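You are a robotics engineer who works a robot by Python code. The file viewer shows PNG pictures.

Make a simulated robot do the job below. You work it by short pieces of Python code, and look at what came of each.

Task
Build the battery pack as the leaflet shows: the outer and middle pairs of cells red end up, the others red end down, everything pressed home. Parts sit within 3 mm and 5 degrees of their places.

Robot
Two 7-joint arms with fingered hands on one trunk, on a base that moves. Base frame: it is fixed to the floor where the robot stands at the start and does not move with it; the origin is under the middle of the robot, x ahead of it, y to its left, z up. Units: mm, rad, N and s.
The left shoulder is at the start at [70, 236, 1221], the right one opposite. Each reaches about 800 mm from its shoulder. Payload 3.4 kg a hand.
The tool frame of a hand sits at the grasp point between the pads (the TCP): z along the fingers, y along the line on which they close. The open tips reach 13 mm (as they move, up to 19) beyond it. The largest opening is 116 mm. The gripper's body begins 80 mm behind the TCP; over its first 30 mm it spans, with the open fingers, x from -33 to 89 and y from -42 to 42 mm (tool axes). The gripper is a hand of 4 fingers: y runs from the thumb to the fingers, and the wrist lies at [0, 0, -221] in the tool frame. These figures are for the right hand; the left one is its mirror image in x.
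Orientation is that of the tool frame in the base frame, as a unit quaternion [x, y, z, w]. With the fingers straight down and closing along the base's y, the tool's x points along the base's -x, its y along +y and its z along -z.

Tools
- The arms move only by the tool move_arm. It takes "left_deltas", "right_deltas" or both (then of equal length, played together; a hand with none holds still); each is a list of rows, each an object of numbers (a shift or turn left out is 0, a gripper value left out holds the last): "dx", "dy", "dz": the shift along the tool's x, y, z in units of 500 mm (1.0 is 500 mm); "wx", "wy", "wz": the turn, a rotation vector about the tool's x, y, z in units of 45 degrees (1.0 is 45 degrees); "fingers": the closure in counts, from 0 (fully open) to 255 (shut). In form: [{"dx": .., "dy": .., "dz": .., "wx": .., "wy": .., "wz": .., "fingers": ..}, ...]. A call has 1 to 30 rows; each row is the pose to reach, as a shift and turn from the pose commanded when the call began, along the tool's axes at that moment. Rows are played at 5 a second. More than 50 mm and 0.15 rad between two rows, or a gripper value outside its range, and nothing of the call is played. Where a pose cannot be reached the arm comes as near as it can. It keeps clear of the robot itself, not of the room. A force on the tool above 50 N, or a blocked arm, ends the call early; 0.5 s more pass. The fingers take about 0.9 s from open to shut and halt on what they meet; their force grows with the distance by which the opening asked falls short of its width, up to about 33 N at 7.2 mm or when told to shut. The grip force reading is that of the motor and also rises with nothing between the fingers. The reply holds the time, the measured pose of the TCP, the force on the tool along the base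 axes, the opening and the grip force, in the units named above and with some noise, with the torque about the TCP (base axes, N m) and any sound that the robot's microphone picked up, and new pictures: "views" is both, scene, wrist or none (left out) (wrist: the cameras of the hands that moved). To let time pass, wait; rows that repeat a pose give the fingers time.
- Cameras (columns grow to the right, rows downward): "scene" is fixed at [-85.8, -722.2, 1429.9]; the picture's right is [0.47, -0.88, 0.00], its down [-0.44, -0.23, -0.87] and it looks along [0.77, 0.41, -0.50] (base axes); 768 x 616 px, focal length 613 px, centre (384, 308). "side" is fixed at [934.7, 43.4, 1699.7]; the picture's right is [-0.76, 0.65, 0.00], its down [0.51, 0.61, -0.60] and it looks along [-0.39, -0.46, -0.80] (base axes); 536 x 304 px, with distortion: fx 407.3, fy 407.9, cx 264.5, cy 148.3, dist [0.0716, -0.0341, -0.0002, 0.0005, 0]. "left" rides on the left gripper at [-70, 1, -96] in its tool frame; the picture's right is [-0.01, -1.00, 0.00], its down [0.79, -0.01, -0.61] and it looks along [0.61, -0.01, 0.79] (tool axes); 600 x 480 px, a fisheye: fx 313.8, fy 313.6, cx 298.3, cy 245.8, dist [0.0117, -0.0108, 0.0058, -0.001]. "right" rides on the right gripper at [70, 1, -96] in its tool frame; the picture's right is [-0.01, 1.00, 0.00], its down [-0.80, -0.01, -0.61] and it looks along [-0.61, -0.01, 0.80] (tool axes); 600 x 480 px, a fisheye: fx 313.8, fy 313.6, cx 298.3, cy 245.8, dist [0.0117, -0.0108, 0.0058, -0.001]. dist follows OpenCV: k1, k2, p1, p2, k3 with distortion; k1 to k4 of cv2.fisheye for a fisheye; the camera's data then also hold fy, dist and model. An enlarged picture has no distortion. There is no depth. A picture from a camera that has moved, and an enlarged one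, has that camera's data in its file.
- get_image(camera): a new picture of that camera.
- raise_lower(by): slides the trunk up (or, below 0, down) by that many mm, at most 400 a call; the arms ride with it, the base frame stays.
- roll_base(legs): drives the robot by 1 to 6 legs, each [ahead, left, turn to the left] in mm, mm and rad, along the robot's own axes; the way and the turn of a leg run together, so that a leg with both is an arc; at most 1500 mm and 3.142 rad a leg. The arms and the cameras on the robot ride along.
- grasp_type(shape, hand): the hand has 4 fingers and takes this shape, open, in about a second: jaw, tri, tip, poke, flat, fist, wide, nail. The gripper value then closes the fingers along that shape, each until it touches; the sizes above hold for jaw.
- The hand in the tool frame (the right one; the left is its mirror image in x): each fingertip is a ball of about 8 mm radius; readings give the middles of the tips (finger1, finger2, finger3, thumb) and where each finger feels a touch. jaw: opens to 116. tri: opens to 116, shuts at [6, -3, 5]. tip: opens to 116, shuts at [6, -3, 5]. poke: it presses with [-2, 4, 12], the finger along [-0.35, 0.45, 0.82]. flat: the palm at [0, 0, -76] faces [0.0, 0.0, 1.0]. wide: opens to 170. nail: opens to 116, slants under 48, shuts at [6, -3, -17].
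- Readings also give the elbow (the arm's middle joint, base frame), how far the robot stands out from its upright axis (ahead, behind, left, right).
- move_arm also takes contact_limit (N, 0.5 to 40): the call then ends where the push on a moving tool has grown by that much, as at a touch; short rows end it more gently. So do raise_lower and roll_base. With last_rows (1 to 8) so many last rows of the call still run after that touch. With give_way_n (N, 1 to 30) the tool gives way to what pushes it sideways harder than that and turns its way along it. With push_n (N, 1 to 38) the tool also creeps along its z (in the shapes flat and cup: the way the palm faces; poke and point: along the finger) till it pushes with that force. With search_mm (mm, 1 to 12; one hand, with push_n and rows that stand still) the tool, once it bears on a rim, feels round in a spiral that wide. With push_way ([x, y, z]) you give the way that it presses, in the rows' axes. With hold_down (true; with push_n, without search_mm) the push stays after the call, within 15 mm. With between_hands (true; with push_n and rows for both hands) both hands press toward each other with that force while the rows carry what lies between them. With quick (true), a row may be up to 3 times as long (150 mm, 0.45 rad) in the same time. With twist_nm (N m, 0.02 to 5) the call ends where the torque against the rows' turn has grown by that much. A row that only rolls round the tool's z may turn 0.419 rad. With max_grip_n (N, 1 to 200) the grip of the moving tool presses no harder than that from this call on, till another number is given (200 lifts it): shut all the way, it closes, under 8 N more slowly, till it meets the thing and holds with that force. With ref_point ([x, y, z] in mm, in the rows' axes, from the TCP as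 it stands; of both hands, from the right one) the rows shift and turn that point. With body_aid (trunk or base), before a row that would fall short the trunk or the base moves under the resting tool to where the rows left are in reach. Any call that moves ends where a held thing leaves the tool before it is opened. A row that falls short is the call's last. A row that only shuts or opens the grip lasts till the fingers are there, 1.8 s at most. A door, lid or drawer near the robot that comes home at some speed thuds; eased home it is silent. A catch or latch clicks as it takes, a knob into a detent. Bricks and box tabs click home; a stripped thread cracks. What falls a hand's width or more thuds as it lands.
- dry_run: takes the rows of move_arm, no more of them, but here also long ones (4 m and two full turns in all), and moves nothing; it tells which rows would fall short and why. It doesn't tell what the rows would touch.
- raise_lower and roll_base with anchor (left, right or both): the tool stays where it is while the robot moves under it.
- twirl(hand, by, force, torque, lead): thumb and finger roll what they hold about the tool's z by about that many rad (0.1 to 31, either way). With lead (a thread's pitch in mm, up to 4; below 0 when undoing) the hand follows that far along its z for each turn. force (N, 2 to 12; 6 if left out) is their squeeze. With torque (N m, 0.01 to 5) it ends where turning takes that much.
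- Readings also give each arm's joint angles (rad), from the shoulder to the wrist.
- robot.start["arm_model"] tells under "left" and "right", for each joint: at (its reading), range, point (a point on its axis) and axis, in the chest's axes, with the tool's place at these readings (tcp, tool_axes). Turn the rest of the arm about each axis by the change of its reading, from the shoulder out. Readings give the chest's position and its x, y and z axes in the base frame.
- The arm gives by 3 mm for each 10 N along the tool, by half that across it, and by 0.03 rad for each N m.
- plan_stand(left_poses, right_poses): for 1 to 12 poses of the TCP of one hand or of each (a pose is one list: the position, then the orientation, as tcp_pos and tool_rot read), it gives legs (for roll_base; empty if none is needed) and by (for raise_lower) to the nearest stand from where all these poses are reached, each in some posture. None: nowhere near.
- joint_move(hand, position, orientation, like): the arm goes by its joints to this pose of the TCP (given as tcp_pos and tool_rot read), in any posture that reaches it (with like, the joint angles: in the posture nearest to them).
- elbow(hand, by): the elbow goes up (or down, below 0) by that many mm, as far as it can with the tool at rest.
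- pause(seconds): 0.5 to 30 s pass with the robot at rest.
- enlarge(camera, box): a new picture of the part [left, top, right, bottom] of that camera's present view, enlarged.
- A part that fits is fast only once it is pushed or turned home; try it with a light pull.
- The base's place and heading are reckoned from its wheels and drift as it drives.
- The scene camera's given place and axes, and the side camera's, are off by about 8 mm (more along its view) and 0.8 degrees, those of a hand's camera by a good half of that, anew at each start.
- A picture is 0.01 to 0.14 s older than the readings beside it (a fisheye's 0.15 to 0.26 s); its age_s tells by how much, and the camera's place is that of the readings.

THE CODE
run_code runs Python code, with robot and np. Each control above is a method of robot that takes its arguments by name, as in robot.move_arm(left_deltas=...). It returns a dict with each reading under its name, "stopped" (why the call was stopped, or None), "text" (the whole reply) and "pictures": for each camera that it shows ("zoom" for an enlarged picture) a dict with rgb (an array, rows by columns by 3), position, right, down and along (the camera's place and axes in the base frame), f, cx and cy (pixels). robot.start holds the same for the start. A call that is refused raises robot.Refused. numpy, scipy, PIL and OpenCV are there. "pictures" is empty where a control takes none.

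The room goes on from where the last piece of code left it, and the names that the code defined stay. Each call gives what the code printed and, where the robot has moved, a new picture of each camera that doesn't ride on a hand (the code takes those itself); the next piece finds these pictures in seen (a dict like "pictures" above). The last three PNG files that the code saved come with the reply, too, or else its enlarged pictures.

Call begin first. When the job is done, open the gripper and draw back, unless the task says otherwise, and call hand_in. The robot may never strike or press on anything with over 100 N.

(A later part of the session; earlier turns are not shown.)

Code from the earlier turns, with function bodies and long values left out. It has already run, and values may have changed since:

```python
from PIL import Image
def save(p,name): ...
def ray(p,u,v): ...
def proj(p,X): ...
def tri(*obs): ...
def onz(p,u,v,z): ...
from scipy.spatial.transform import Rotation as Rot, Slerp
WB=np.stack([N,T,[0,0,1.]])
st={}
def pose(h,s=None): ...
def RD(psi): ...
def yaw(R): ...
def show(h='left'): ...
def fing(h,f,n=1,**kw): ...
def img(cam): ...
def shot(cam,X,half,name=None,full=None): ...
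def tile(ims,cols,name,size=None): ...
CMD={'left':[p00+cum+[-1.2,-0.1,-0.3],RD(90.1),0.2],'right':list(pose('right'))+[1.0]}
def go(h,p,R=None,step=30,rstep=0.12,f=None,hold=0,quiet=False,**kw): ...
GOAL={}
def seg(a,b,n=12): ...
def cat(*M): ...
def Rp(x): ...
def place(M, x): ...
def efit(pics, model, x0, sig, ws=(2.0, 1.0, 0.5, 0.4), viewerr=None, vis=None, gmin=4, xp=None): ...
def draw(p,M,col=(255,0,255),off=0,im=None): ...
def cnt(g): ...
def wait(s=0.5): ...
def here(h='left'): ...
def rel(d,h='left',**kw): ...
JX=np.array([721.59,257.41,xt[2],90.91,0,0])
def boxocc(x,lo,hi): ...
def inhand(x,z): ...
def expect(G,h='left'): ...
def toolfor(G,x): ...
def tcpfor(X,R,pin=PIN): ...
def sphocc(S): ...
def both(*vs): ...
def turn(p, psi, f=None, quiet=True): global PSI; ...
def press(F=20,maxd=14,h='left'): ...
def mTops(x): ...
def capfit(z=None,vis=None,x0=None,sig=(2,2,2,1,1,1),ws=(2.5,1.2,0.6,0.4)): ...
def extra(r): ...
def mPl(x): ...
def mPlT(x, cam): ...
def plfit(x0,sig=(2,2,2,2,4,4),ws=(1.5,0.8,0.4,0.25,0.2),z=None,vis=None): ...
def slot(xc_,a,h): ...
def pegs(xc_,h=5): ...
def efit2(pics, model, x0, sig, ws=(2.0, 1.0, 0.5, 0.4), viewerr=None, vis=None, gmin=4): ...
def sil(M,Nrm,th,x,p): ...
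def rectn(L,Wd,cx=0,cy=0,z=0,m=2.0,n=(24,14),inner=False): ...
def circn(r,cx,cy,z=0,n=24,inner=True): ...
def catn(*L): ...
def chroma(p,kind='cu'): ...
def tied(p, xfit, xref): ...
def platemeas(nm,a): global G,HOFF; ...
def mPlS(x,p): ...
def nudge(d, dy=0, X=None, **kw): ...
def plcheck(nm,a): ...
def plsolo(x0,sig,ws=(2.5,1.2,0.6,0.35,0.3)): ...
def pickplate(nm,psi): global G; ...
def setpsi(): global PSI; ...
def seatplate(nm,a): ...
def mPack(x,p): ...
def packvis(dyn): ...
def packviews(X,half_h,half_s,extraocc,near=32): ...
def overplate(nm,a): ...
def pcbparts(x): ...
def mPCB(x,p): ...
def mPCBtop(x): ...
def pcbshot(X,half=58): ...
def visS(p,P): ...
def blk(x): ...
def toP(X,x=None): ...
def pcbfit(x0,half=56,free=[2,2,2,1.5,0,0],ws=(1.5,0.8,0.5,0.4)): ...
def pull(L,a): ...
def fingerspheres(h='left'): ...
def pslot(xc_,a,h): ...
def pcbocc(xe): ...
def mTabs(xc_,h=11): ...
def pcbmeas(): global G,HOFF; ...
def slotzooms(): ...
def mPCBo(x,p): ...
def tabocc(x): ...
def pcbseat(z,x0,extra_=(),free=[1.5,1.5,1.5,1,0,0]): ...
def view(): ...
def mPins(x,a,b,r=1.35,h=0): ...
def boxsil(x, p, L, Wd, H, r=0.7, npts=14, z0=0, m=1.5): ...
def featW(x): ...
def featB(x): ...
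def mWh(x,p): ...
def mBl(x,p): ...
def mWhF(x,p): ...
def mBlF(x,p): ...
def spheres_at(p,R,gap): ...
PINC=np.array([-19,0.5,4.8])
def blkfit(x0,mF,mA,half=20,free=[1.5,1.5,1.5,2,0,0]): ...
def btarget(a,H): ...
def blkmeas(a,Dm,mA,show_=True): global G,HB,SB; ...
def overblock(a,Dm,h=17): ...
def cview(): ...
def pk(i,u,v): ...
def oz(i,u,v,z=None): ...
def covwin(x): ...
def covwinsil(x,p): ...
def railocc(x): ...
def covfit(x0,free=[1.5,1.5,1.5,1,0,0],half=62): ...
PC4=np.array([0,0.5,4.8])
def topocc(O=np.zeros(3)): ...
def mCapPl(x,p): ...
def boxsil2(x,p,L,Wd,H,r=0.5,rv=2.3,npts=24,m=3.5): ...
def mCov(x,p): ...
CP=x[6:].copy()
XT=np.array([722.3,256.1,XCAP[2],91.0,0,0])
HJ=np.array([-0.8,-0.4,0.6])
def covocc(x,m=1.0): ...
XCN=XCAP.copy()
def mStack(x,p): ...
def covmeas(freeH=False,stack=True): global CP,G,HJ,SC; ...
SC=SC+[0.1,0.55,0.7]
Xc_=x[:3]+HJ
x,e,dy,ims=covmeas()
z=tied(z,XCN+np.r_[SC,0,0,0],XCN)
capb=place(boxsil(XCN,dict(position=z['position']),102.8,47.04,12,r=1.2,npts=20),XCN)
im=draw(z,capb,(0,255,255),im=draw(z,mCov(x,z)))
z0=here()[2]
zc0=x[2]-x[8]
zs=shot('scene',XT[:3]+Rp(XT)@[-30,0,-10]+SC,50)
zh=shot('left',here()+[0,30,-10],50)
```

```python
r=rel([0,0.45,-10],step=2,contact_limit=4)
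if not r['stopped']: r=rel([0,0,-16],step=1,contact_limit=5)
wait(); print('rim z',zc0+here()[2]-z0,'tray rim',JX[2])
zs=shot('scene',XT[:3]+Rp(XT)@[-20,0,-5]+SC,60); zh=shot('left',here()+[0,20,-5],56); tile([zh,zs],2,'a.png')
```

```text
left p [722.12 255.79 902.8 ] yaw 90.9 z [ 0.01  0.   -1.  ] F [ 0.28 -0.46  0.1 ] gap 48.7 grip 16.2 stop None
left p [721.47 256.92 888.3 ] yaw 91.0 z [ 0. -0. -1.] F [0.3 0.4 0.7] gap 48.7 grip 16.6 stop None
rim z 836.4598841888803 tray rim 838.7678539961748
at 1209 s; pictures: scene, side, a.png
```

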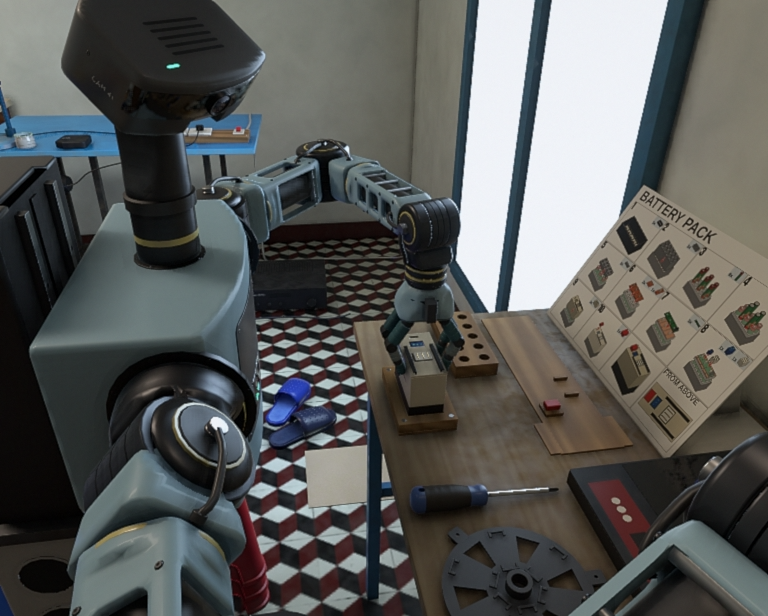

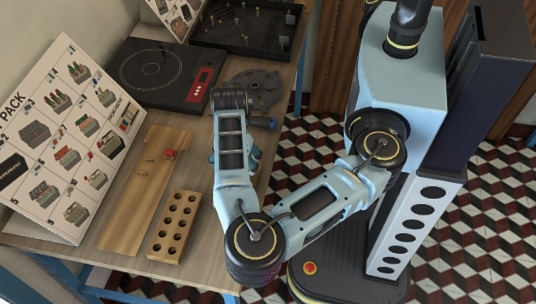

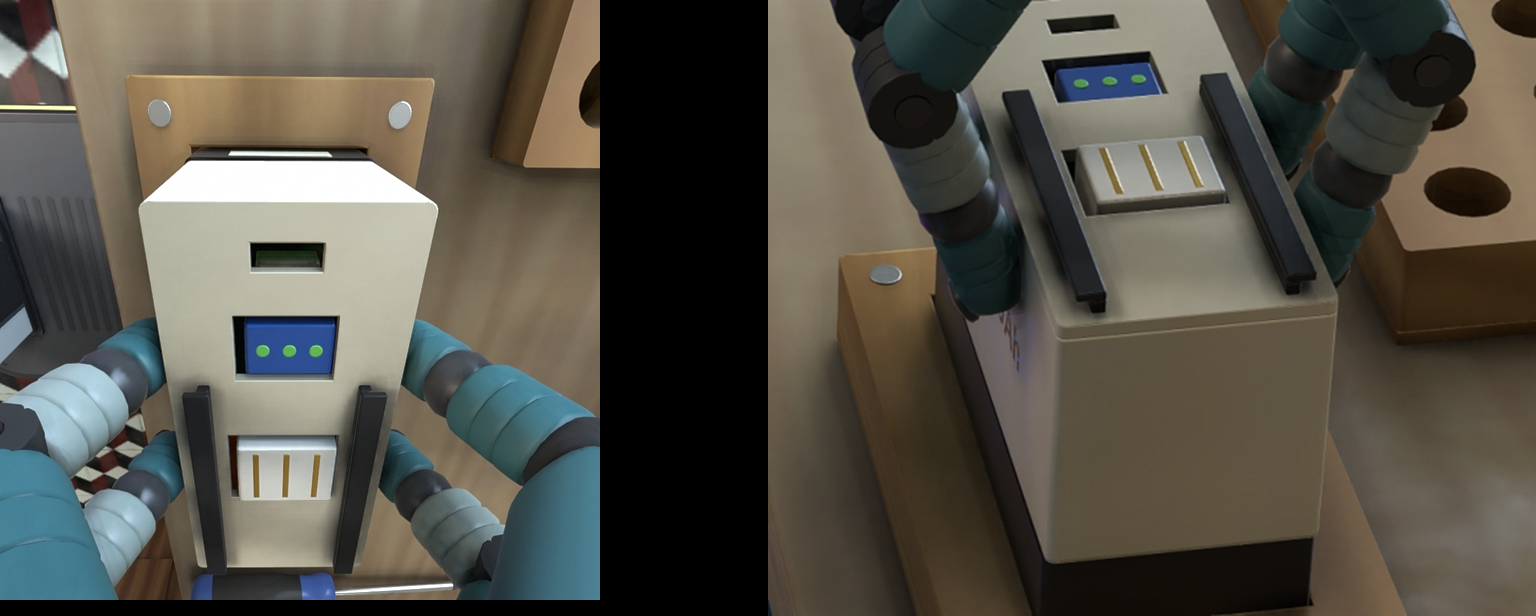

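```python
for k in range(5):
    r=rel([0,0,-1.3],step=1.3,hold=2,quiet=True); print(pose('left')[0],WB@np.array(st['left_mean force']),r['stopped'])
    if st['left_mean force'][2]>9 or r['stopped']: break
wait()
zs=shot('scene',XT[:3]+Rp(XT)@[-20,0,-5]+SC,60); zh=shot('left',here()+[0,20,-5],56); tile([zh,zs],2,'a.png')
```

```text
[721.53 257.   888.1 ] [ 0.09 -0.12  2.99] None
   >> heard: snap
[721.39 257.48 888.1 ] [0.41 2.78 6.84] None
[721.31 257.54 887.8 ] [ 0.46  2.67 10.48] None
at 1212 s; pictures: scene, side, a.png
```

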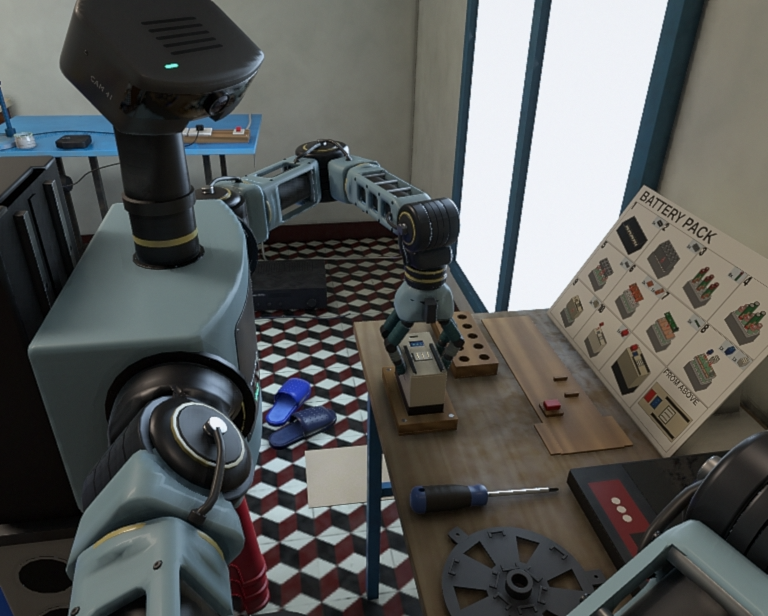

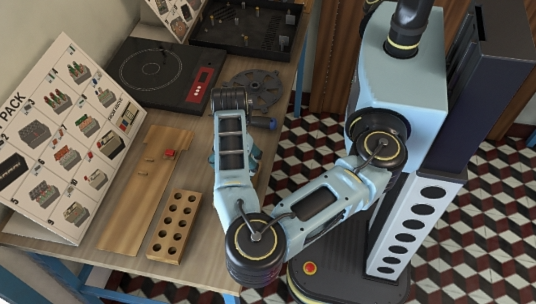

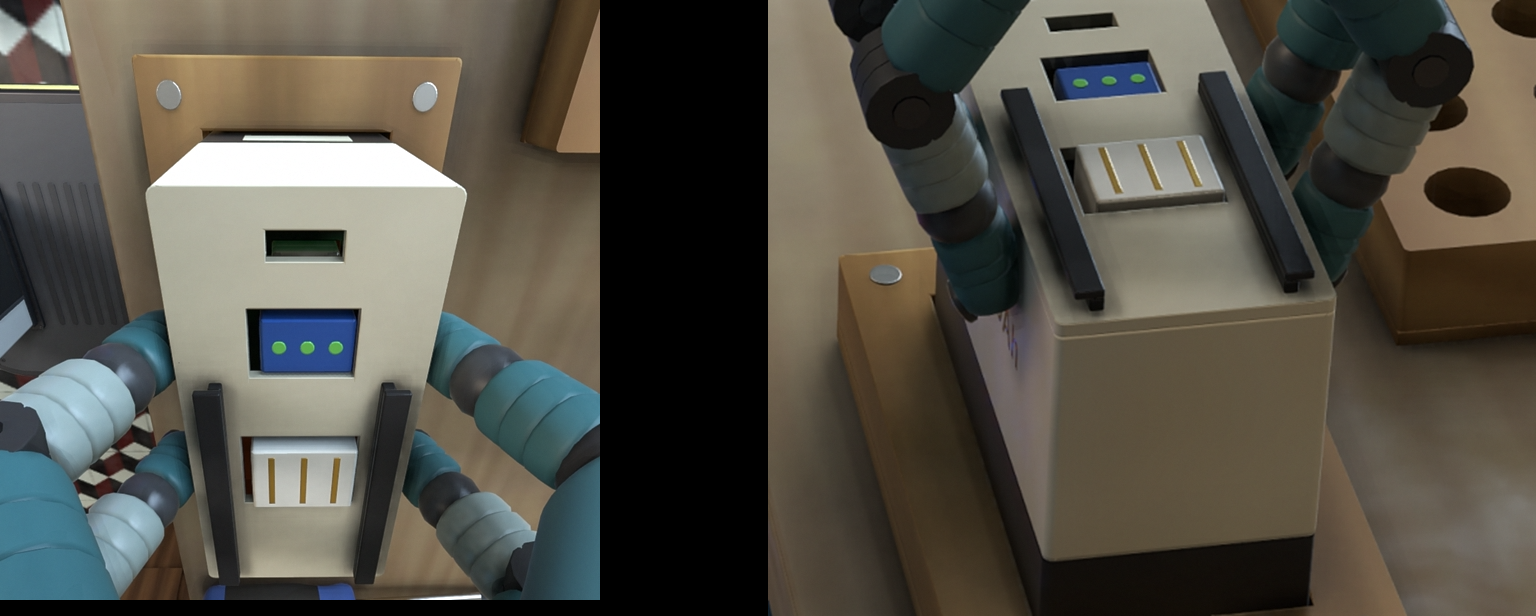

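```python
rel([0,0,3.5],step=1.5,quiet=True); fing('left',cnt(64),max_grip_n=200); rel([0,0,36],step=6,quiet=True); wait()
xs0=np.r_[721.9+HJ[0],257.0+HJ[1],895.5+HJ[2],91,0,0,CP]
f=img('left'); S=fingerspheres()
hz=[shot('left',xs0[:3]+Rp(xs0)@[a,0,-2],h,full=f) for a,h in((42,32),(5,32),(-35,28))]
for p in hz: p['S']=S
def mCovS(x,p):
    q=x[9:18]
    return place(cat(boxsil2(x,p,*x[6:9]),rectn(q[1],q[2],cx=q[0],m=1.0,n=(4,10))[0],rectn(q[4],q[5],cx=q[3],m=1.0,n=(9,12))[0]),x)
x=efit2(hz,mCovS,xs0,[1.5,1.5,1.5,1,0,0]+[0]*13,ws=(1.5,0.9,0.5,0.3),vis=both(visS,*railocc(xs0)),gmin=3); print(x[:6],efit.q); XCV=x.copy()
tile([draw(p,mCovS(x,p)) for p in hz],3,'a.png',0.9)
fing('left',255)
X=x[:3]+Rp(x)@[-10,0,0]; go('left',tcpfor(X+[0,0,18],GOAL['left'],PC4),step=8,quiet=True)
press(14,maxd=12)
rel([0,0,25],step=8,f=cnt(70),quiet=True)
RB=[]
def rview(X=[926,207,817]): z=shot('left',X,26); z['S']=fingerspheres(); RB.append(z)
go('left',[820,230,935],step=20,quiet=True)
turn([895,207,870],180); wait(); rview()
turn([925,185,865],92); wait(); rview()
RS=shot('scene',[926,207,813],24)
tile(RB+[RS],3,'b.png',0.8)
```

```text
[720.17 256.12 895.9   91.27   0.     0.  ] ([162, 76, 30], 0.66)
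   >> stopped in row 8 (left hand): the force on the tool changed by as much as was asked; the commanded pose now lies on the row's line, as far along as th
  touch at 912.0 [(np.float64(-0.1), 3.1), (np.float64(-0.3), 6.2), (np.float64(-1.2), 10.9), (np.float64(-1.4), 14.1)]
at 1237 s; pictures: scene, side, a.png, b.png
```

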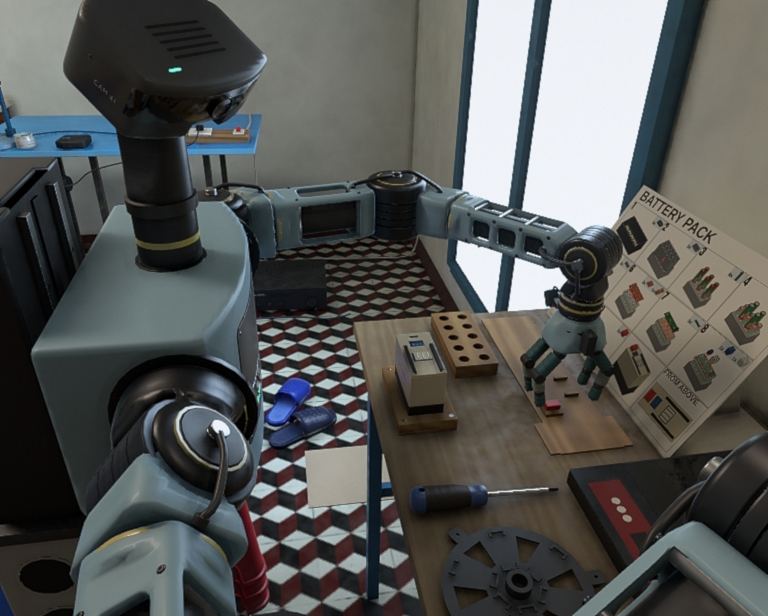

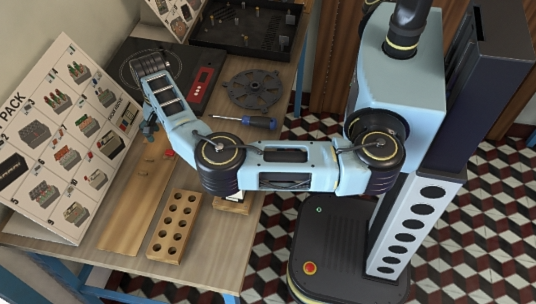

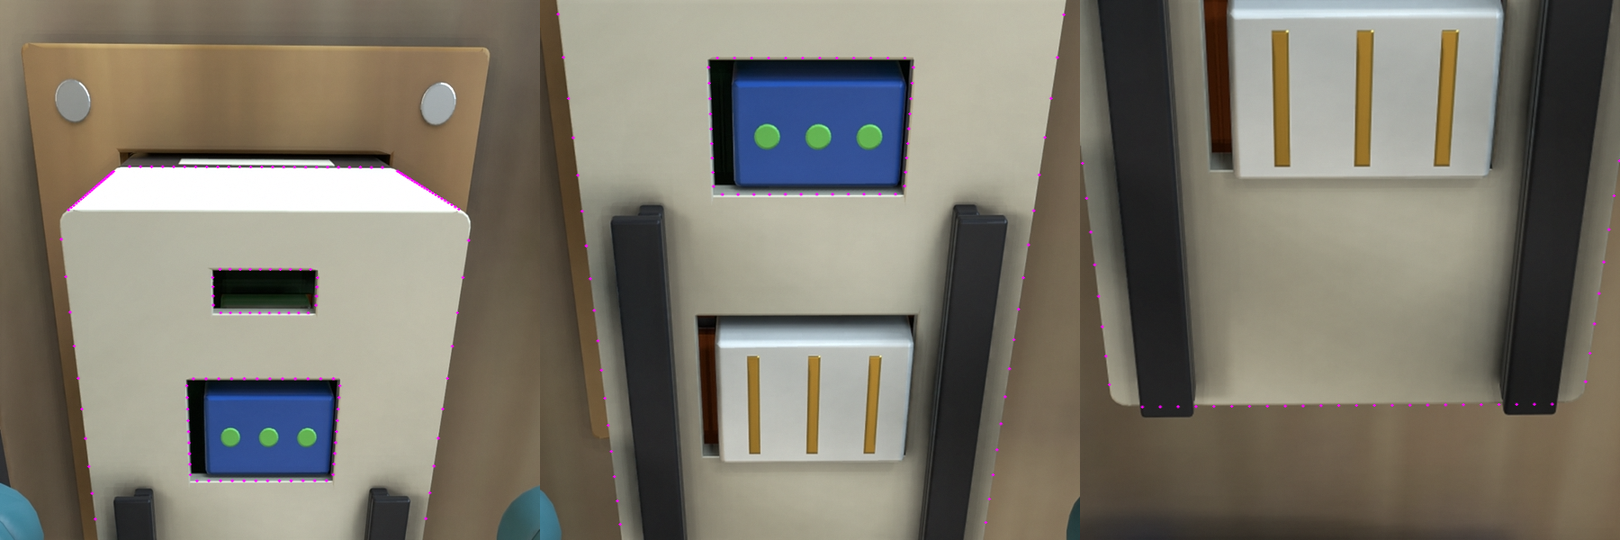

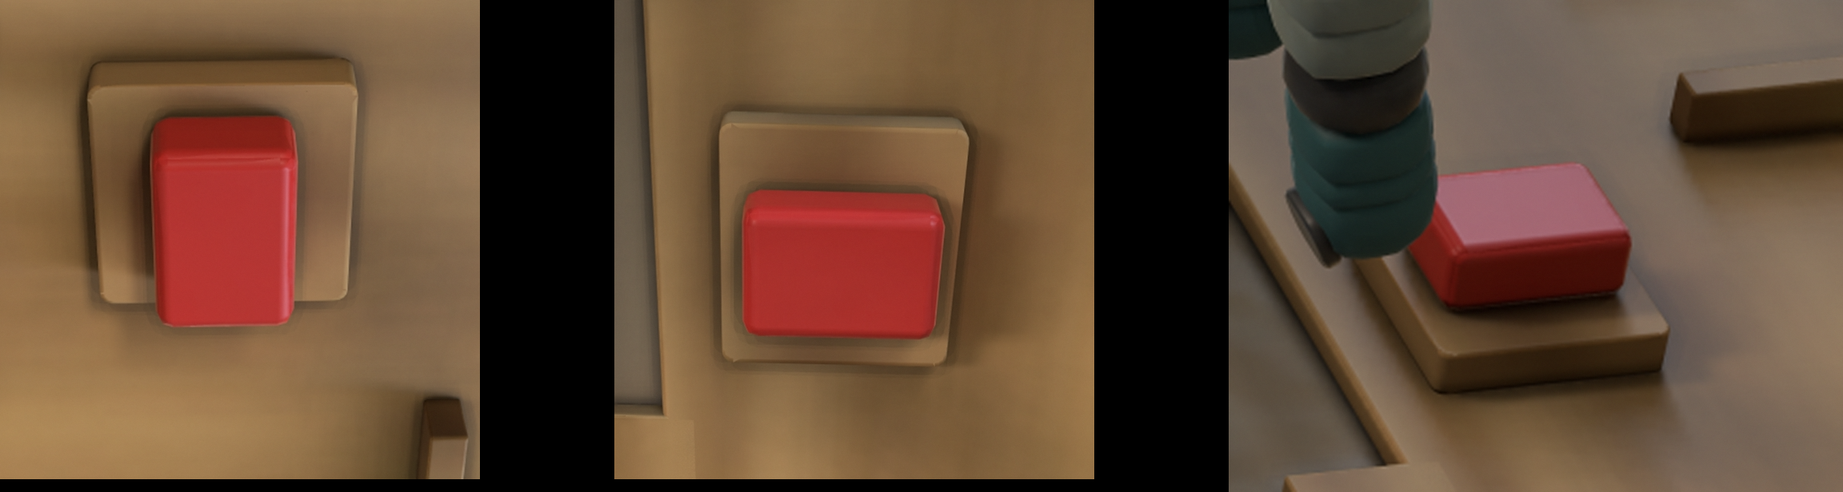

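```python
go('left',here()+[-5,30,10],step=15,quiet=True)
turn([925,235,865],-88); wait(); rview()
s=1/0.8
Xr,e=tri((RB[0],225*s,243*s),(RB[1],(843-614)*s,277*s)); print(Xr,e)
def mRed(x,p): return place(boxsil(x,p,*x[6:9],r=1.3,npts=14,m=2.0),x)
def mStand(x,p): return place(boxsil(x,p,*x[6:9],r=0.7,npts=14,m=2.0),x)
RC_=[chroma(p,'red') for p in RB]
xr=np.r_[Xr,1.5,0,0,23.5,15.8,9,0,0,0]
xr=efit2(RC_,mRed,xr,[1.5,1.5,1.5,2,0,0,0,0,0,0,0,0],ws=(2.0,1.2),viewerr=0.6,vis=visS,gmin=2); print(xr,efit.q)
xr=efit2(RC_,mRed,xr,[1.5,1.5,1.5,2,0,0,1,1,1,0,0,0],ws=(1.0,0.6,0.4),viewerr=0.6,vis=visS,gmin=2); print(xr,efit.q,efit.off,efit.sd); o=efit.off
zst=xr[2]-xr[8]
print('stand corners',[toP(onz(RB[1],(u-614)*s,v*s,zst)-0,xr) for u,v in[(719,125),(969,135),(722,362),(947,366)]])
tile([draw(p,mRed(xr,q),off=oo) for p,q,oo in zip(RB,RC_,o)],3,'a.png',0.9)
```

```text
[925.3  205.26 818.33] [0.0, 0.0]
[925.68 205.52 816.96   0.96   0.     0.    23.5   15.8    9.     0.     0.     0.  ] ([84, 84, 84], 1.0)
[925.37 205.54 818.8    1.06   0.     0.    23.02  15.27   9.21   0.     0.     0.  ] ([84, 84, 84], 0.92) [[-0.12  0.33  0.05]
 [ 0.33  0.26 -0.11]
 [-0.16 -0.6  -0.23]] [0.38 0.34 0.76 0.18 0.13 0.09 0.15]
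stand corners [array([-14.82,  14.1 ,  -9.21]), array([14.33, 13.72, -9.21]), array([-14.92, -14.91,  -9.21]), array([ 14.58, -14.8 ,  -9.21])]
at 1245 s; pictures: scene, side, a.png
```

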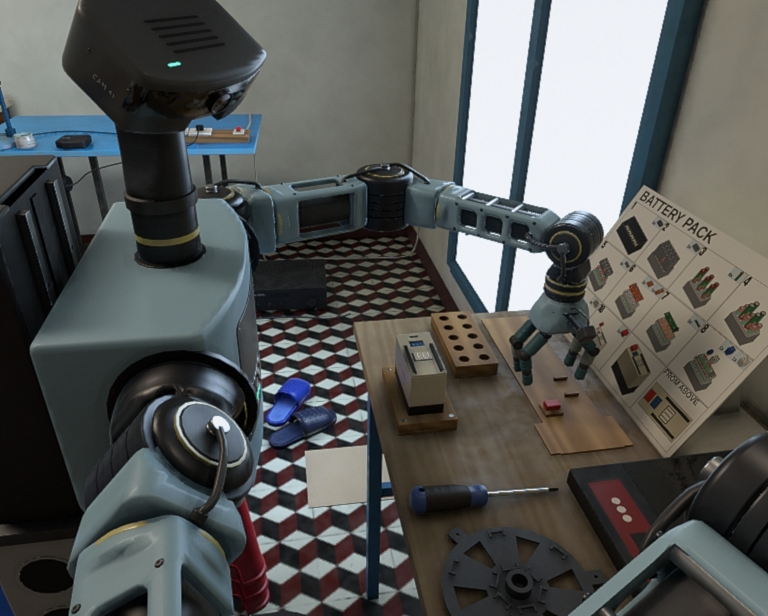

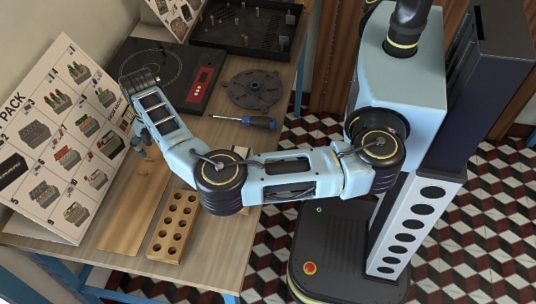

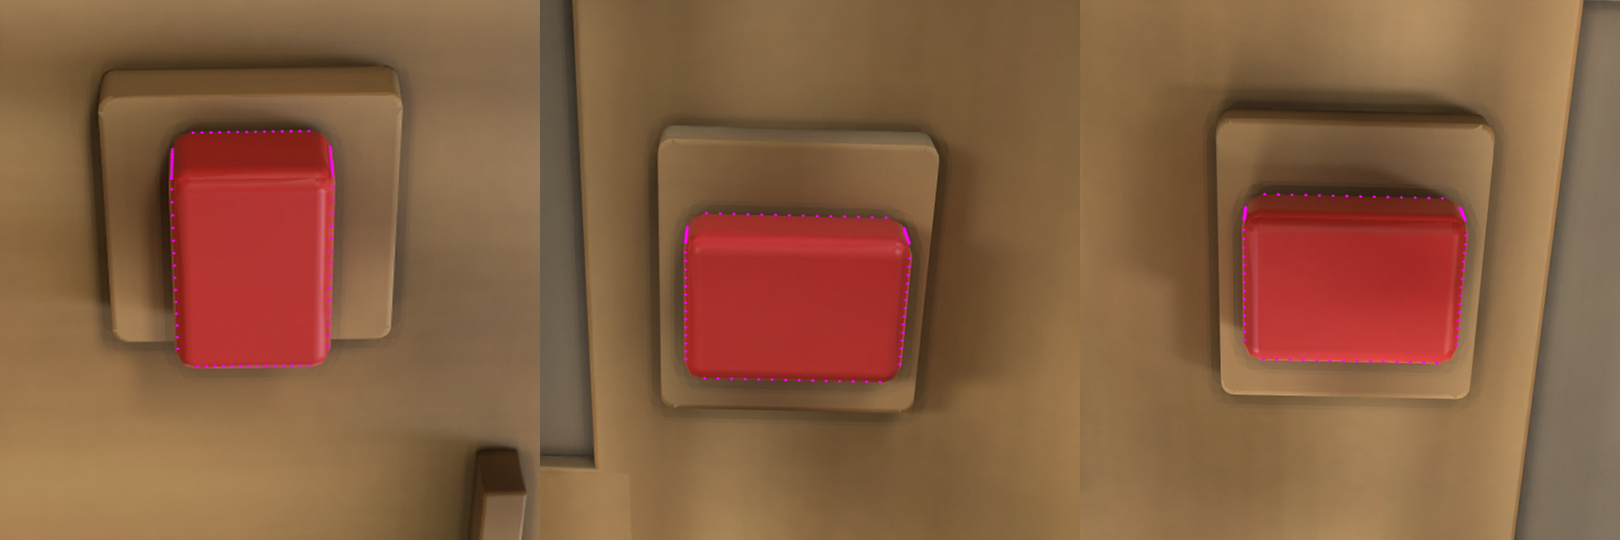

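```python
DR=xr[6:].copy()
def redfit(x0,half=20,free=[1.5,1.5,1.5,2,0,0]):
    z=pcbshot(x0[:3]+[0,0,-4],half); c=chroma(z,'red')
    x=efit2([c],mRed,x0,list(free)+[0]*6,ws=(2.0,1.0,0.6,0.35),vis=visS,gmin=2); z['xref']=x
    return x,z
R=RD(xr[3]-90); tp=tcpfor(xr[:3]+[0,0,-2.8],R,PINC)
go('left',tp+[0,0,28],R,step=8,quiet=True,f=cnt(40)); go('left',tp+[0,0,15],R,step=4,f=cnt(31),quiet=True); setpsi(); wait()
x,z=redfit(xr); print(x[:4],efit.q,'pinch',toP(z['pt']+z['Rt']@PINC,x))
xm=x.copy(); xm[2]=0.5*(x[2]+xr[2]-0.7); tp=tcpfor(xm[:3]+[0,0,-2.8],R,PINC)
r=go('left',tp,step=2,contact_limit=2.5); wait()
x,z=redfit(x); g=toP(z['pt']+z['Rt']@PINC,x); print(x[:4],efit.q,'pinch',g)
tile([draw(z,mRed(x,z)),shot('scene',x[:3]+[0,0,-3],30)],2,'a.png')
```

```text
[925.87 205.49 817.91   0.85] ([84], 0.95) pinch [-0.51  0.04 13.15]
left p [925.52 225.15 819.7 ] yaw -89.0 z [-0. -0. -1.] F [-0.38  0.16 -0.3 ] gap 31.7 grip 0.0 stop None
[925.56 205.87 817.44   0.92] ([84], 0.98) pinch [ 0.28 -0.4  -2.17]
at 1251 s; pictures: scene, side, a.png
```

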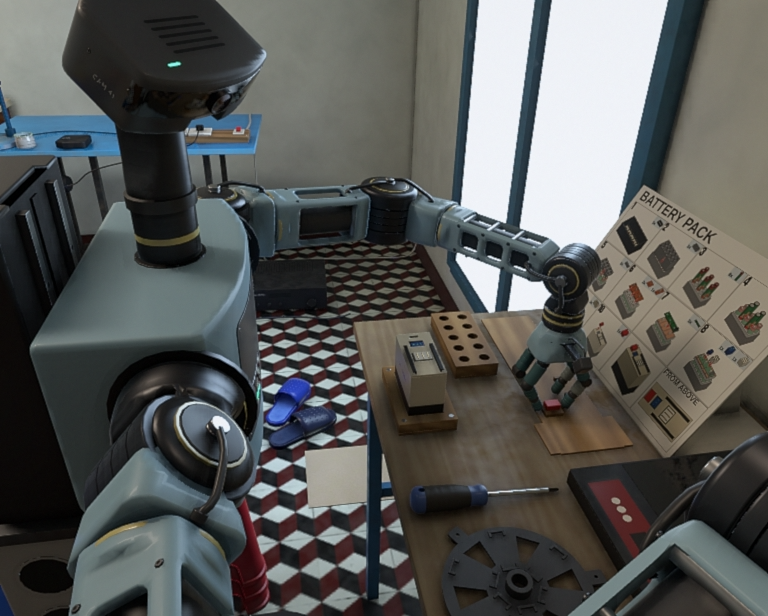

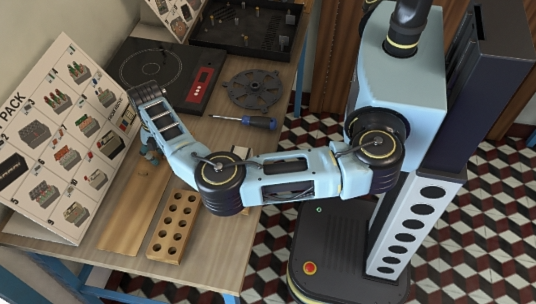

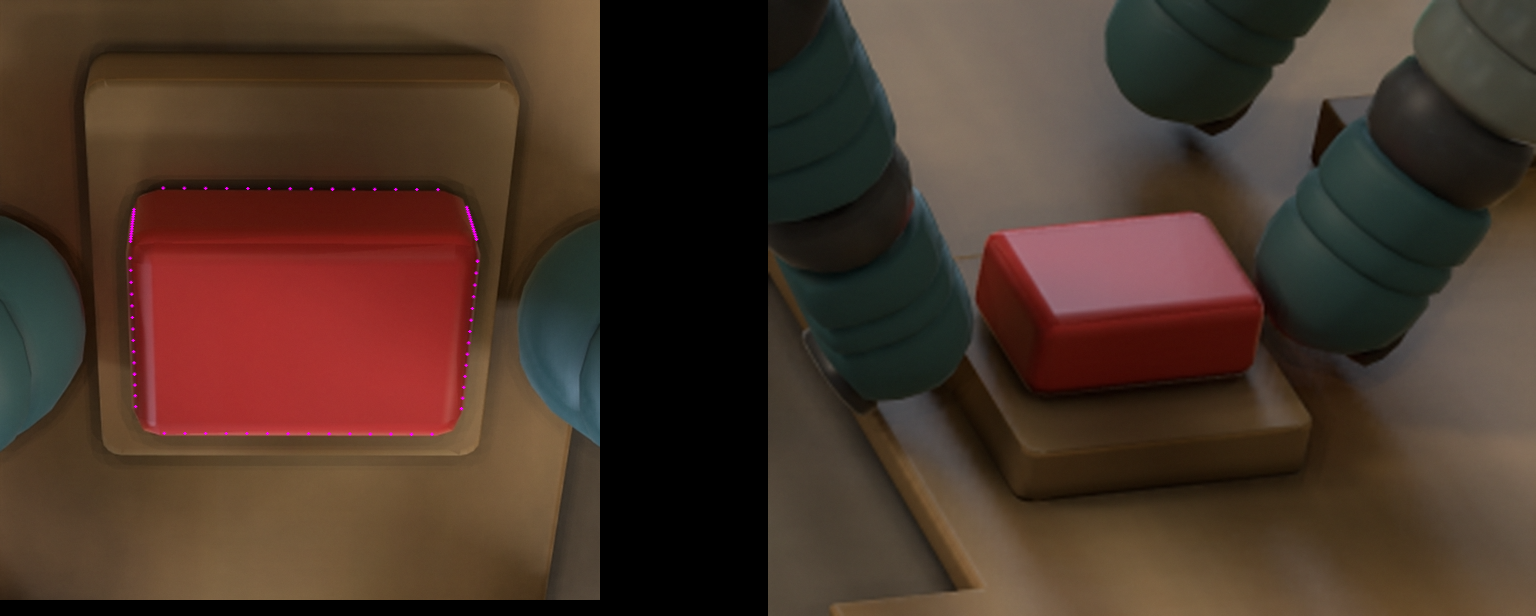

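```python
rel([-0.3,0.45,-0.9],step=2,quiet=True); wait()
x,z=redfit(x); g=toP(z['pt']+z['Rt']@PINC,x); print(x[:4],efit.q,'pinch',g)
r=fing('left',cnt(15),max_grip_n=6); r=wait(); show(); print(st['left_fingertips'],r.get('left_touch'))
x,z=redfit(x,free=[1.5,1.5,1,2,0,0]); print(x[:6],efit.q,'pinch',toP(z['pt']+z['Rt']@PINC,x)); G=inhand(x,z)
za=shot('scene',x[:3]+[0,0,-3],30)
r=rel([0,0,14],step=1.5,contact_limit=4); r=wait(); print(r.get('left_touch'))
x,z=redfit(np.r_[expect(G),DR],free=[1.5,1.5,1,2,2,2]); print(x[:6],efit.q,'pinch',toP(z['pt']+z['Rt']@PINC,x)); G=inhand(x,z)
tile([za,shot('scene',x[:3]+[0,0,-10],30)],2,'a.png'); save({'rgb':draw(z,mRed(x,z))},'b.png')
```

```text
[925.62 205.86 817.24   1.04] ([84], 0.95) pinch [-0.06  0.06 -2.88]
left p [924.95 225.71 819.5 ] yaw -89.0 z [-0. -0. -1.] F [ 0.3 -0.1  2.4] gap 19.3 grip 6.5 stop None
[[-19.0, 17.9, 5.0], [19.4, 9.0, 1.9], [18.8, -7.7, 0.8], [-18.9, -16.9, 4.3]] [[-19.2, 13.1, 5.4], None, None, [-18.9, -11.9, 5.5]]
[925.58 205.88 817.44   0.95   0.     0.  ] ([72], 0.79) pinch [ 0.    0.04 -3.07]
left p [925.66 225.17 833.7 ] yaw -89.0 z [-0. -0. -1.] F [-0.16  0.12  0.8 ] gap 16.3 grip 5.8 stop None
[[-19.3, 11.5, 4.6], None, None, [-19.6, -12.6, 4.3]]
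[925.34 206.02 830.69   0.79  -0.19  -0.36] ([60], 0.93) pinch [ 0.18 -0.09 -2.37]
at 1256 s; pictures: scene, side, a.png, b.png
```

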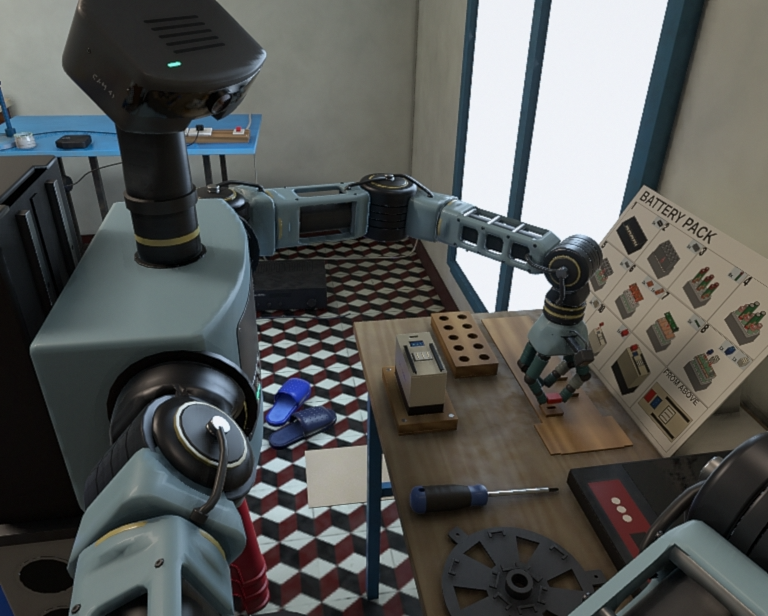

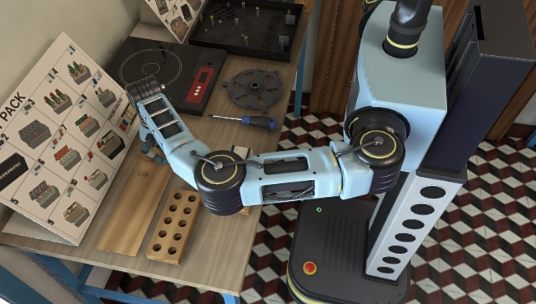

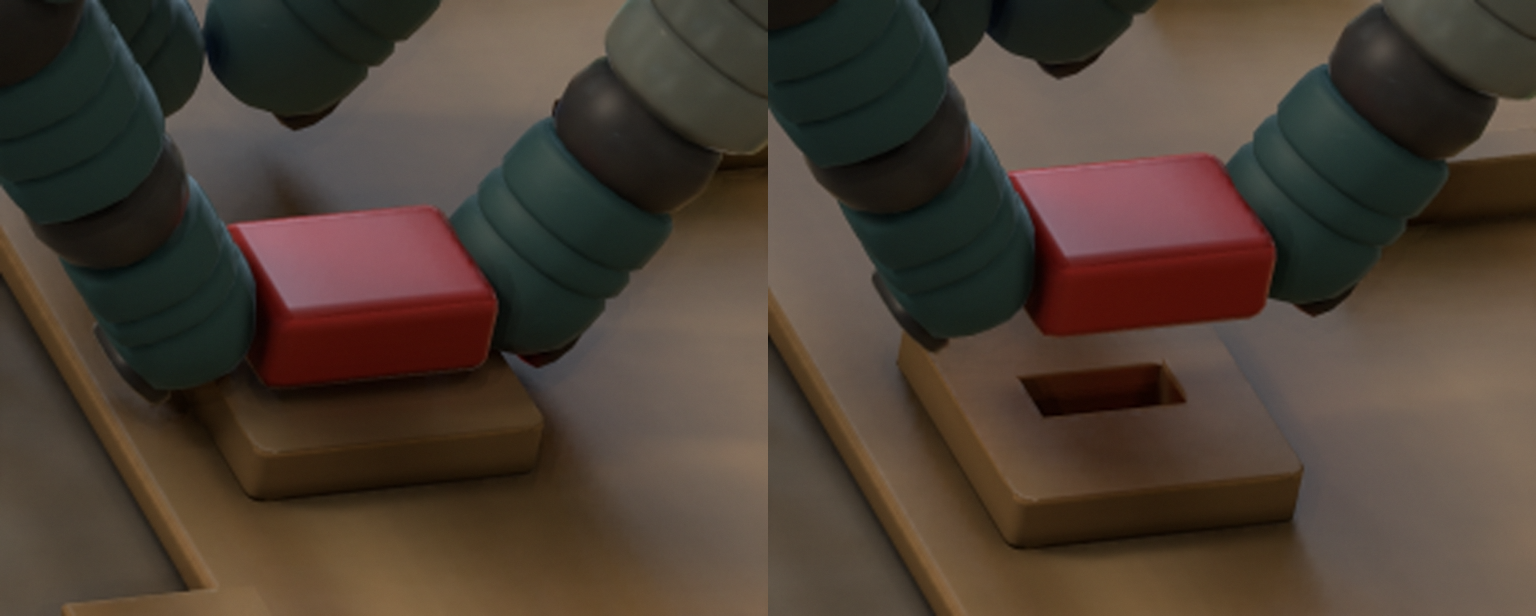

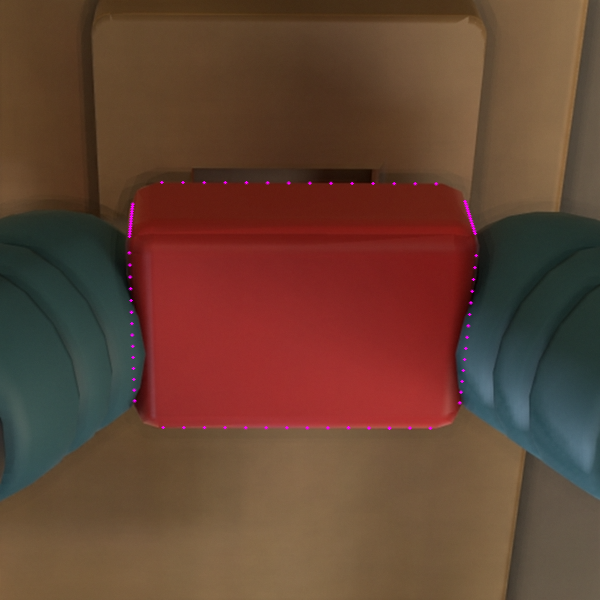

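```python
R0=RD(-89)
r=go('left',[900,235,880],R0,step=10,quiet=True); assert not r['stopped']
Rt_=Rot.from_rotvec(np.radians([-26,0,0])).as_matrix()@R0
r=go('left',[880,245,900],Rt_,step=10,rstep=0.07); wait()
xe=expect(G); z=shot('scene',xe[:3]+[0,-3,-6]+[0,-3,1],18,'a.png')
r=go('left',[860,250,935],R0,step=10,rstep=0.07); wait()
x,z2=redfit(np.r_[expect(G),DR],free=[1.5,1.5,1,2,2,2]); print(x[:6],efit.q,'pinch',toP(z2['pt']+z2['Rt']@PINC,x)); G=inhand(x,z2)
```

```text
left p [879.62 244.13 900.9 ] yaw -89.0 z [ 0.   -0.44 -0.9 ] F [ 1.44 -0.09  0.2 ] gap 16.4 grip 5.8 stop None
left p [859.1  250.88 934.4 ] yaw -89.2 z [ 0.01  0.   -1.  ] F [-0.3  0.1  0.7] gap 16.4 grip 6.4 stop None
[860.64 231.26 932.5    0.53  -0.23  -0.26] ([62], 0.97) pinch [-0.06 -0.08 -2.48]
at 1263 s; pictures: scene, side, a.png
```

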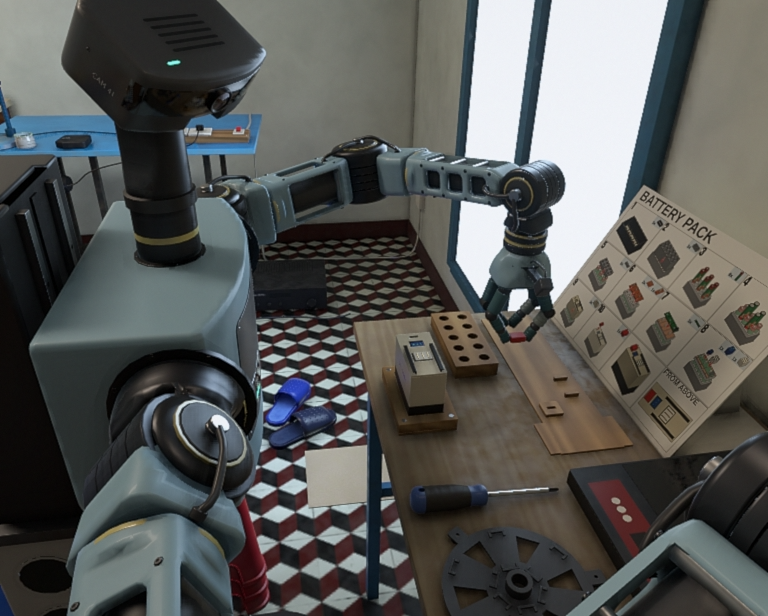

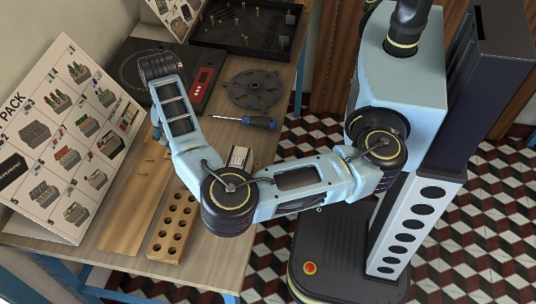

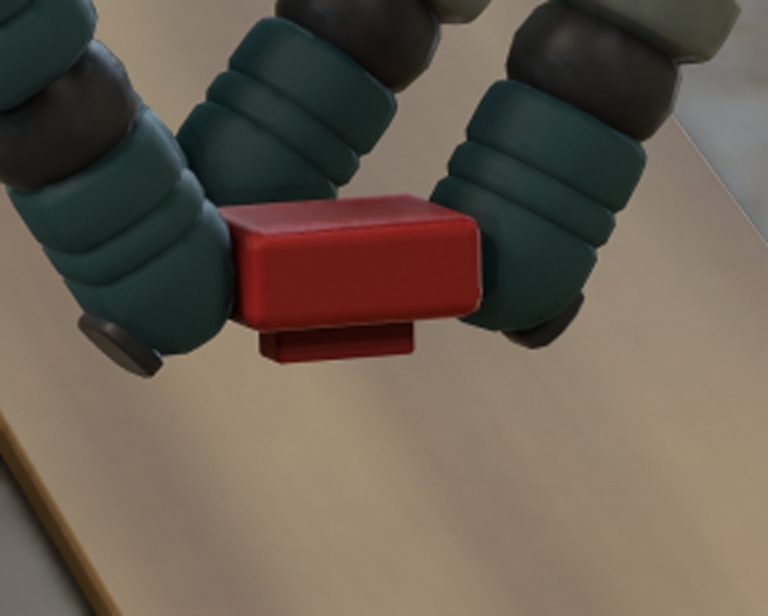

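```python
zt_=z; c=chroma(zt_,'red'); x0=np.r_[xe,DR]
# start from the head's middle in the picture
o_,d_=ray(zt_,348,262); ctr=x0[:3]+Rp(x0)@[0,0,-4.6]; x0[:3]+=o_+d_*((ctr-o_)@d_)-ctr
def mRS(x,p):
    return place(cat(boxsil(x,p,*x[6:9],r=1.3,npts=14,m=2.0),boxsil(x,p,x[9],x[10],x[11]+2,r=0.3,npts=10,m=0.6,z0=-x[8]+2)),x)
x0[9:12]=[13.3,4.6,3.7]
def vis_(p,P):
    uv=proj(p,P); ok=(uv[:,0]>250)&~((uv[:,0]>430)&(uv[:,1]<300)&(uv[:,0]<470)&(uv[:,1]>215))
    n1=84; ok[n1:]&=uv[n1:,1]>334-(uv[n1:,0]-260)*0.055
    ok[:n1]&=~((uv[:n1,0]>258)&(uv[:n1,0]<416)&(uv[:n1,1]>300)); return ok
x=efit2([c],mRS,x0,[1,1,1,0,0,0,0,0,0,0.5,0.5,0.5],ws=(1.0,0.6,0.4,0.3),vis=vis_,gmin=2); print(x,efit.q,efit.sd)
M=mRS(x,c); im=draw(zt_,(M[0][vis_(c,M[0])],),(0,255,255))
Image.fromarray(im[150:420,170:540]).resize((1480,1080),Image.LANCZOS).save('a.png')
```

```text
[877.99 228.3  906.86   0.92 -26.1   -0.52  23.02  15.27   9.21  13.69   4.89   3.92] ([63], 0.84) [0.37 0.75 0.53 0.21 0.36 0.07]
at 1263 s; pictures: a.png
```

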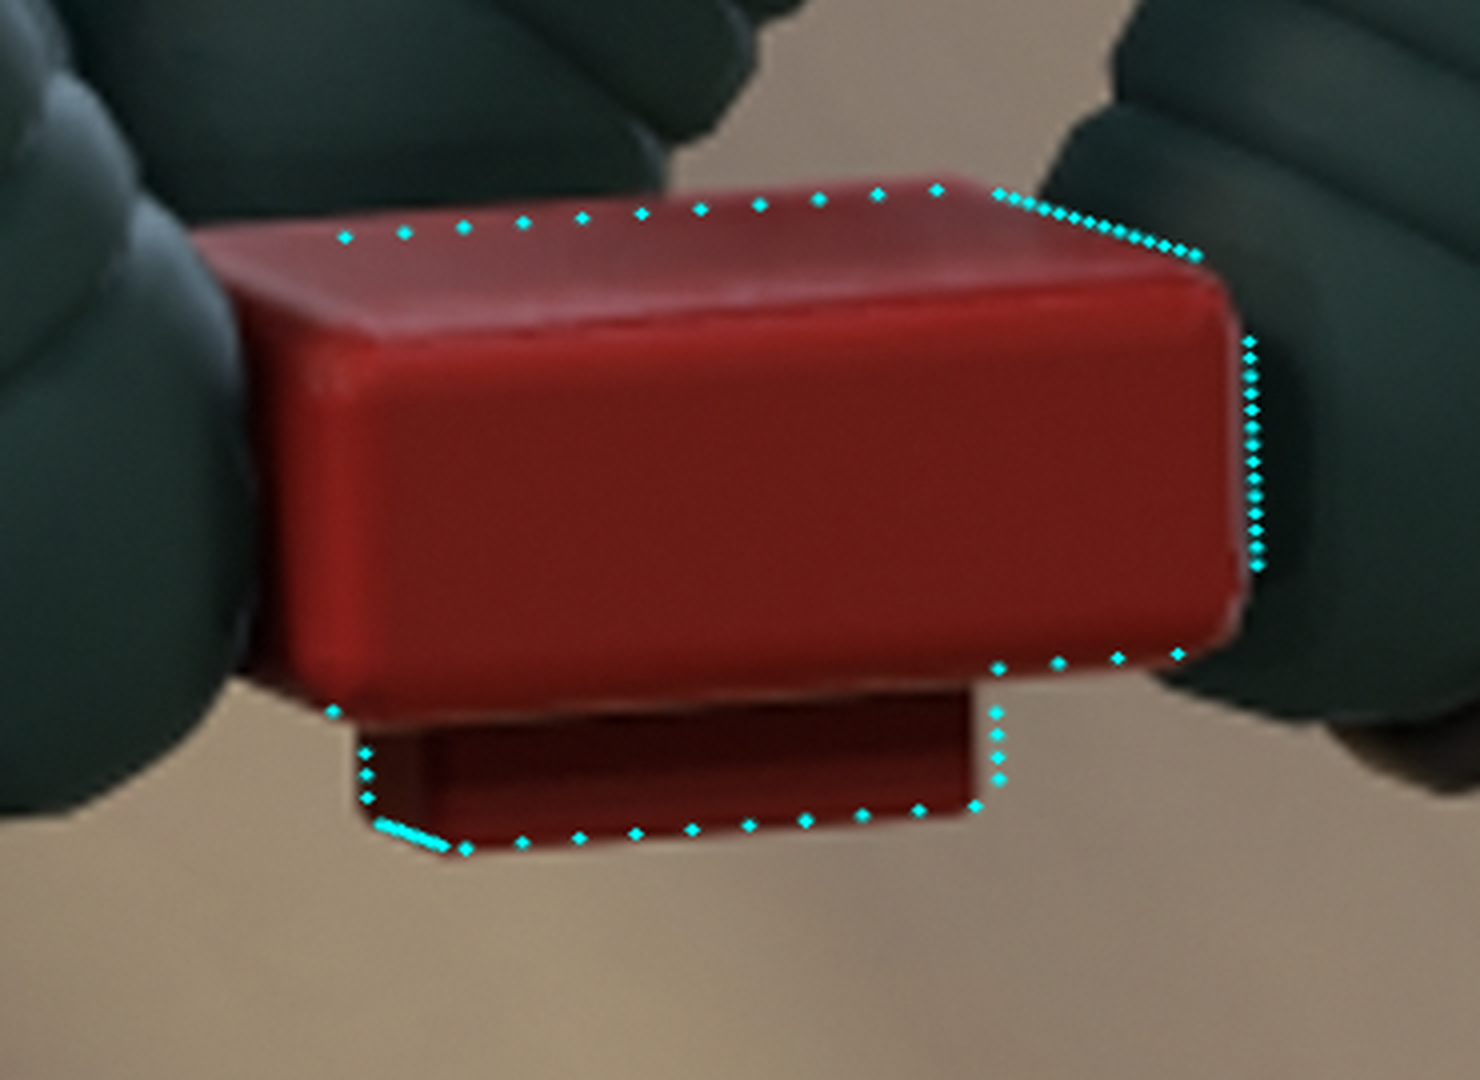

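```python
XCV0=np.r_[721.6,257.0,895.6,91.2,0,0,CP]; HV=np.array([-0.2,-0.8,0.5]); SV=SC.copy()
DR=np.array([23.05,15.3,9.4,13.2,4.6,3.9])
def mCovT(x,p):
    q=x[9:18]; parts=[rectn(q[1],q[2],cx=q[0],m=0.9,n=(4,14))[0],rectn(q[4],q[5],cx=q[3],m=1.0,n=(12,18))[0]]
    for s_ in(-1,1): parts.append(seg([-15,s_*26.7,-0.15],[51,s_*26.7,-0.15],30))
    parts.append(seg([54.6,-23,-0.15],[54.6,23,-0.15],24))
    return place(cat(*parts),x)
def rtarget(h): return np.r_[XCV0[:3]+Rp(XCV0)@[CP[3],0,h],XCV0[3]-90,0,0]
def redmeas():
    global G,HV,SV
    xe=np.r_[expect(G),DR]; f=img('left'); S=fingerspheres()
    Xm=XCV0[:3]+Rp(XCV0)@[36,0,3]
    zc=shot('left',Xm+HV,33,full=f); zs=shot('scene',Xm+SV,30); out=[]
    for p,O,ms in((zc,HV,True),(zs,SV,False)):
        sh=O-HV; xo=xe.copy(); xo[:3]+=sh; p['S']=[(c+sh,r) for c,r in S]; best=None
        for d in([(0,0),(1.0,0),(-1.0,0),(0,1.0),(0,-1.0)] if ms else [(0,0),(0,1.2),(0,-1.2)]):
            x0=XCV0.copy(); x0[:3]+=O+[d[0],d[1],0]
            v=both(visS,boxocc(xo[:6],[-12.3,-8.4,-10],[12.3,8.4,0.7]),boxocc(xo[:6],[-7.3,-3,-14],[7.3,3,0]),*railocc(x0))
            x=efit2([p],mCovT,x0,[1.5,1.5,1.0,0.5 if ms else 0,0,0]+[0]*13,ws=(1.0,0.6,0.4,0.25),vis=v,gmin=4); sc=efit.q[0][0]*efit.q[1]
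            if best is None or sc>best[0]: best=(sc,x,efit.q)
        out.append(best)
    xh,xs=out[0][1],out[1][1]; HV=xh[:3]-XCV0[:3]; SV=xs[:3]-XCV0[:3]
    zh=tied(zc,xh,XCV0); zs=tied(zs,xs,XCV0); xe[:3]-=HV
    v=sphocc([(c-HV,r) for c,r in S]); ch,cs=chroma(zh,'red'),chroma(zs,'red')
    x1=efit2([ch],mRed,xe,[1.5,1.5,0.5,2,0,0]+[0]*6,ws=(1.5,0.8,0.45,0.3),vis=v,gmin=2)
    x=efit2([ch,cs],mRed,x1,[1.5,1.5,1.5,2,1,1]+[0]*6,ws=(1.2,0.7,0.45,0.3),vis=v,gmin=2); q=efit.q
    xw_=x1.copy(); xw_[:3]+=HV; G=(CMD['left'][1].T@(xw_[:3]-here()),CMD['left'][1].T@Rp(xw_))
    tg=rtarget(0); bot=lambda x:x[:3]+Rp(x)@[0,0,-13.3]
    e=tg[:3]-bot(x); dy=(tg[3]-x[3]+90)%180-90
    print('err',e,'hand only',tg[:3]-bot(x1),'dyaw %.2f'%dy,'tilt',x[4:6],q,out[0][2],out[1][2],'HV',HV,'SV',SV)
    return x,e,dy,[draw(p,mCovT(XCV0,p),(0,0,255),im=draw(p,mRed(x,c),(0,255,255))) for p,c in((zh,ch),(zs,cs))]
tg=rtarget(13.3+12); tg[:3]+=HV; p,R=toolfor(G,tg); R=RD(yaw(R)); p=tg[:3]-R@G[0]; print(p,yaw(R))
r=go('left',[790,p[1],p[2]+12],R,step=12,rstep=0.05,quiet=True); assert not r['stopped']
r=go('left',p+[0,0,8],R,step=10,quiet=True); assert not r['stopped']
go('left',p,R,step=3); setpsi(); wait()
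x,e,dy,ims=redmeas(); x,e,dy,ims=redmeas(); tile(ims,2,'a.png',1.2)
```

```text
[719.46 320.16 923.72] -88.67892236966867
left p [719.39 320.06 924.2 ] yaw -88.9 z [-0.  0. -1.] F [-0.04  0.28  0.2 ] gap 16.4 grip 6.4 stop None
err [ -0.58   0.54 -11.43] hand only [ -0.5    0.56 -11.16] dyaw 0.56 tilt [ 0.59 -0.39] ([61, 37], 0.81) ([80], 0.82) ([144], 0.61) HV [-0.7  -0.19  0.76] SV [-2.4  -7.68  3.81]
err [ -0.65   1.97 -11.69] hand only [ -0.49   1.64 -11.08] dyaw 0.39 tilt [-0.63 -0.33] ([65, 37], 0.67) ([97], 0.75) ([162], 0.69) HV [-0.75  0.96  0.67] SV [-2.87 -9.91  5.28]
at 1269 s; pictures: scene, side, a.png
```

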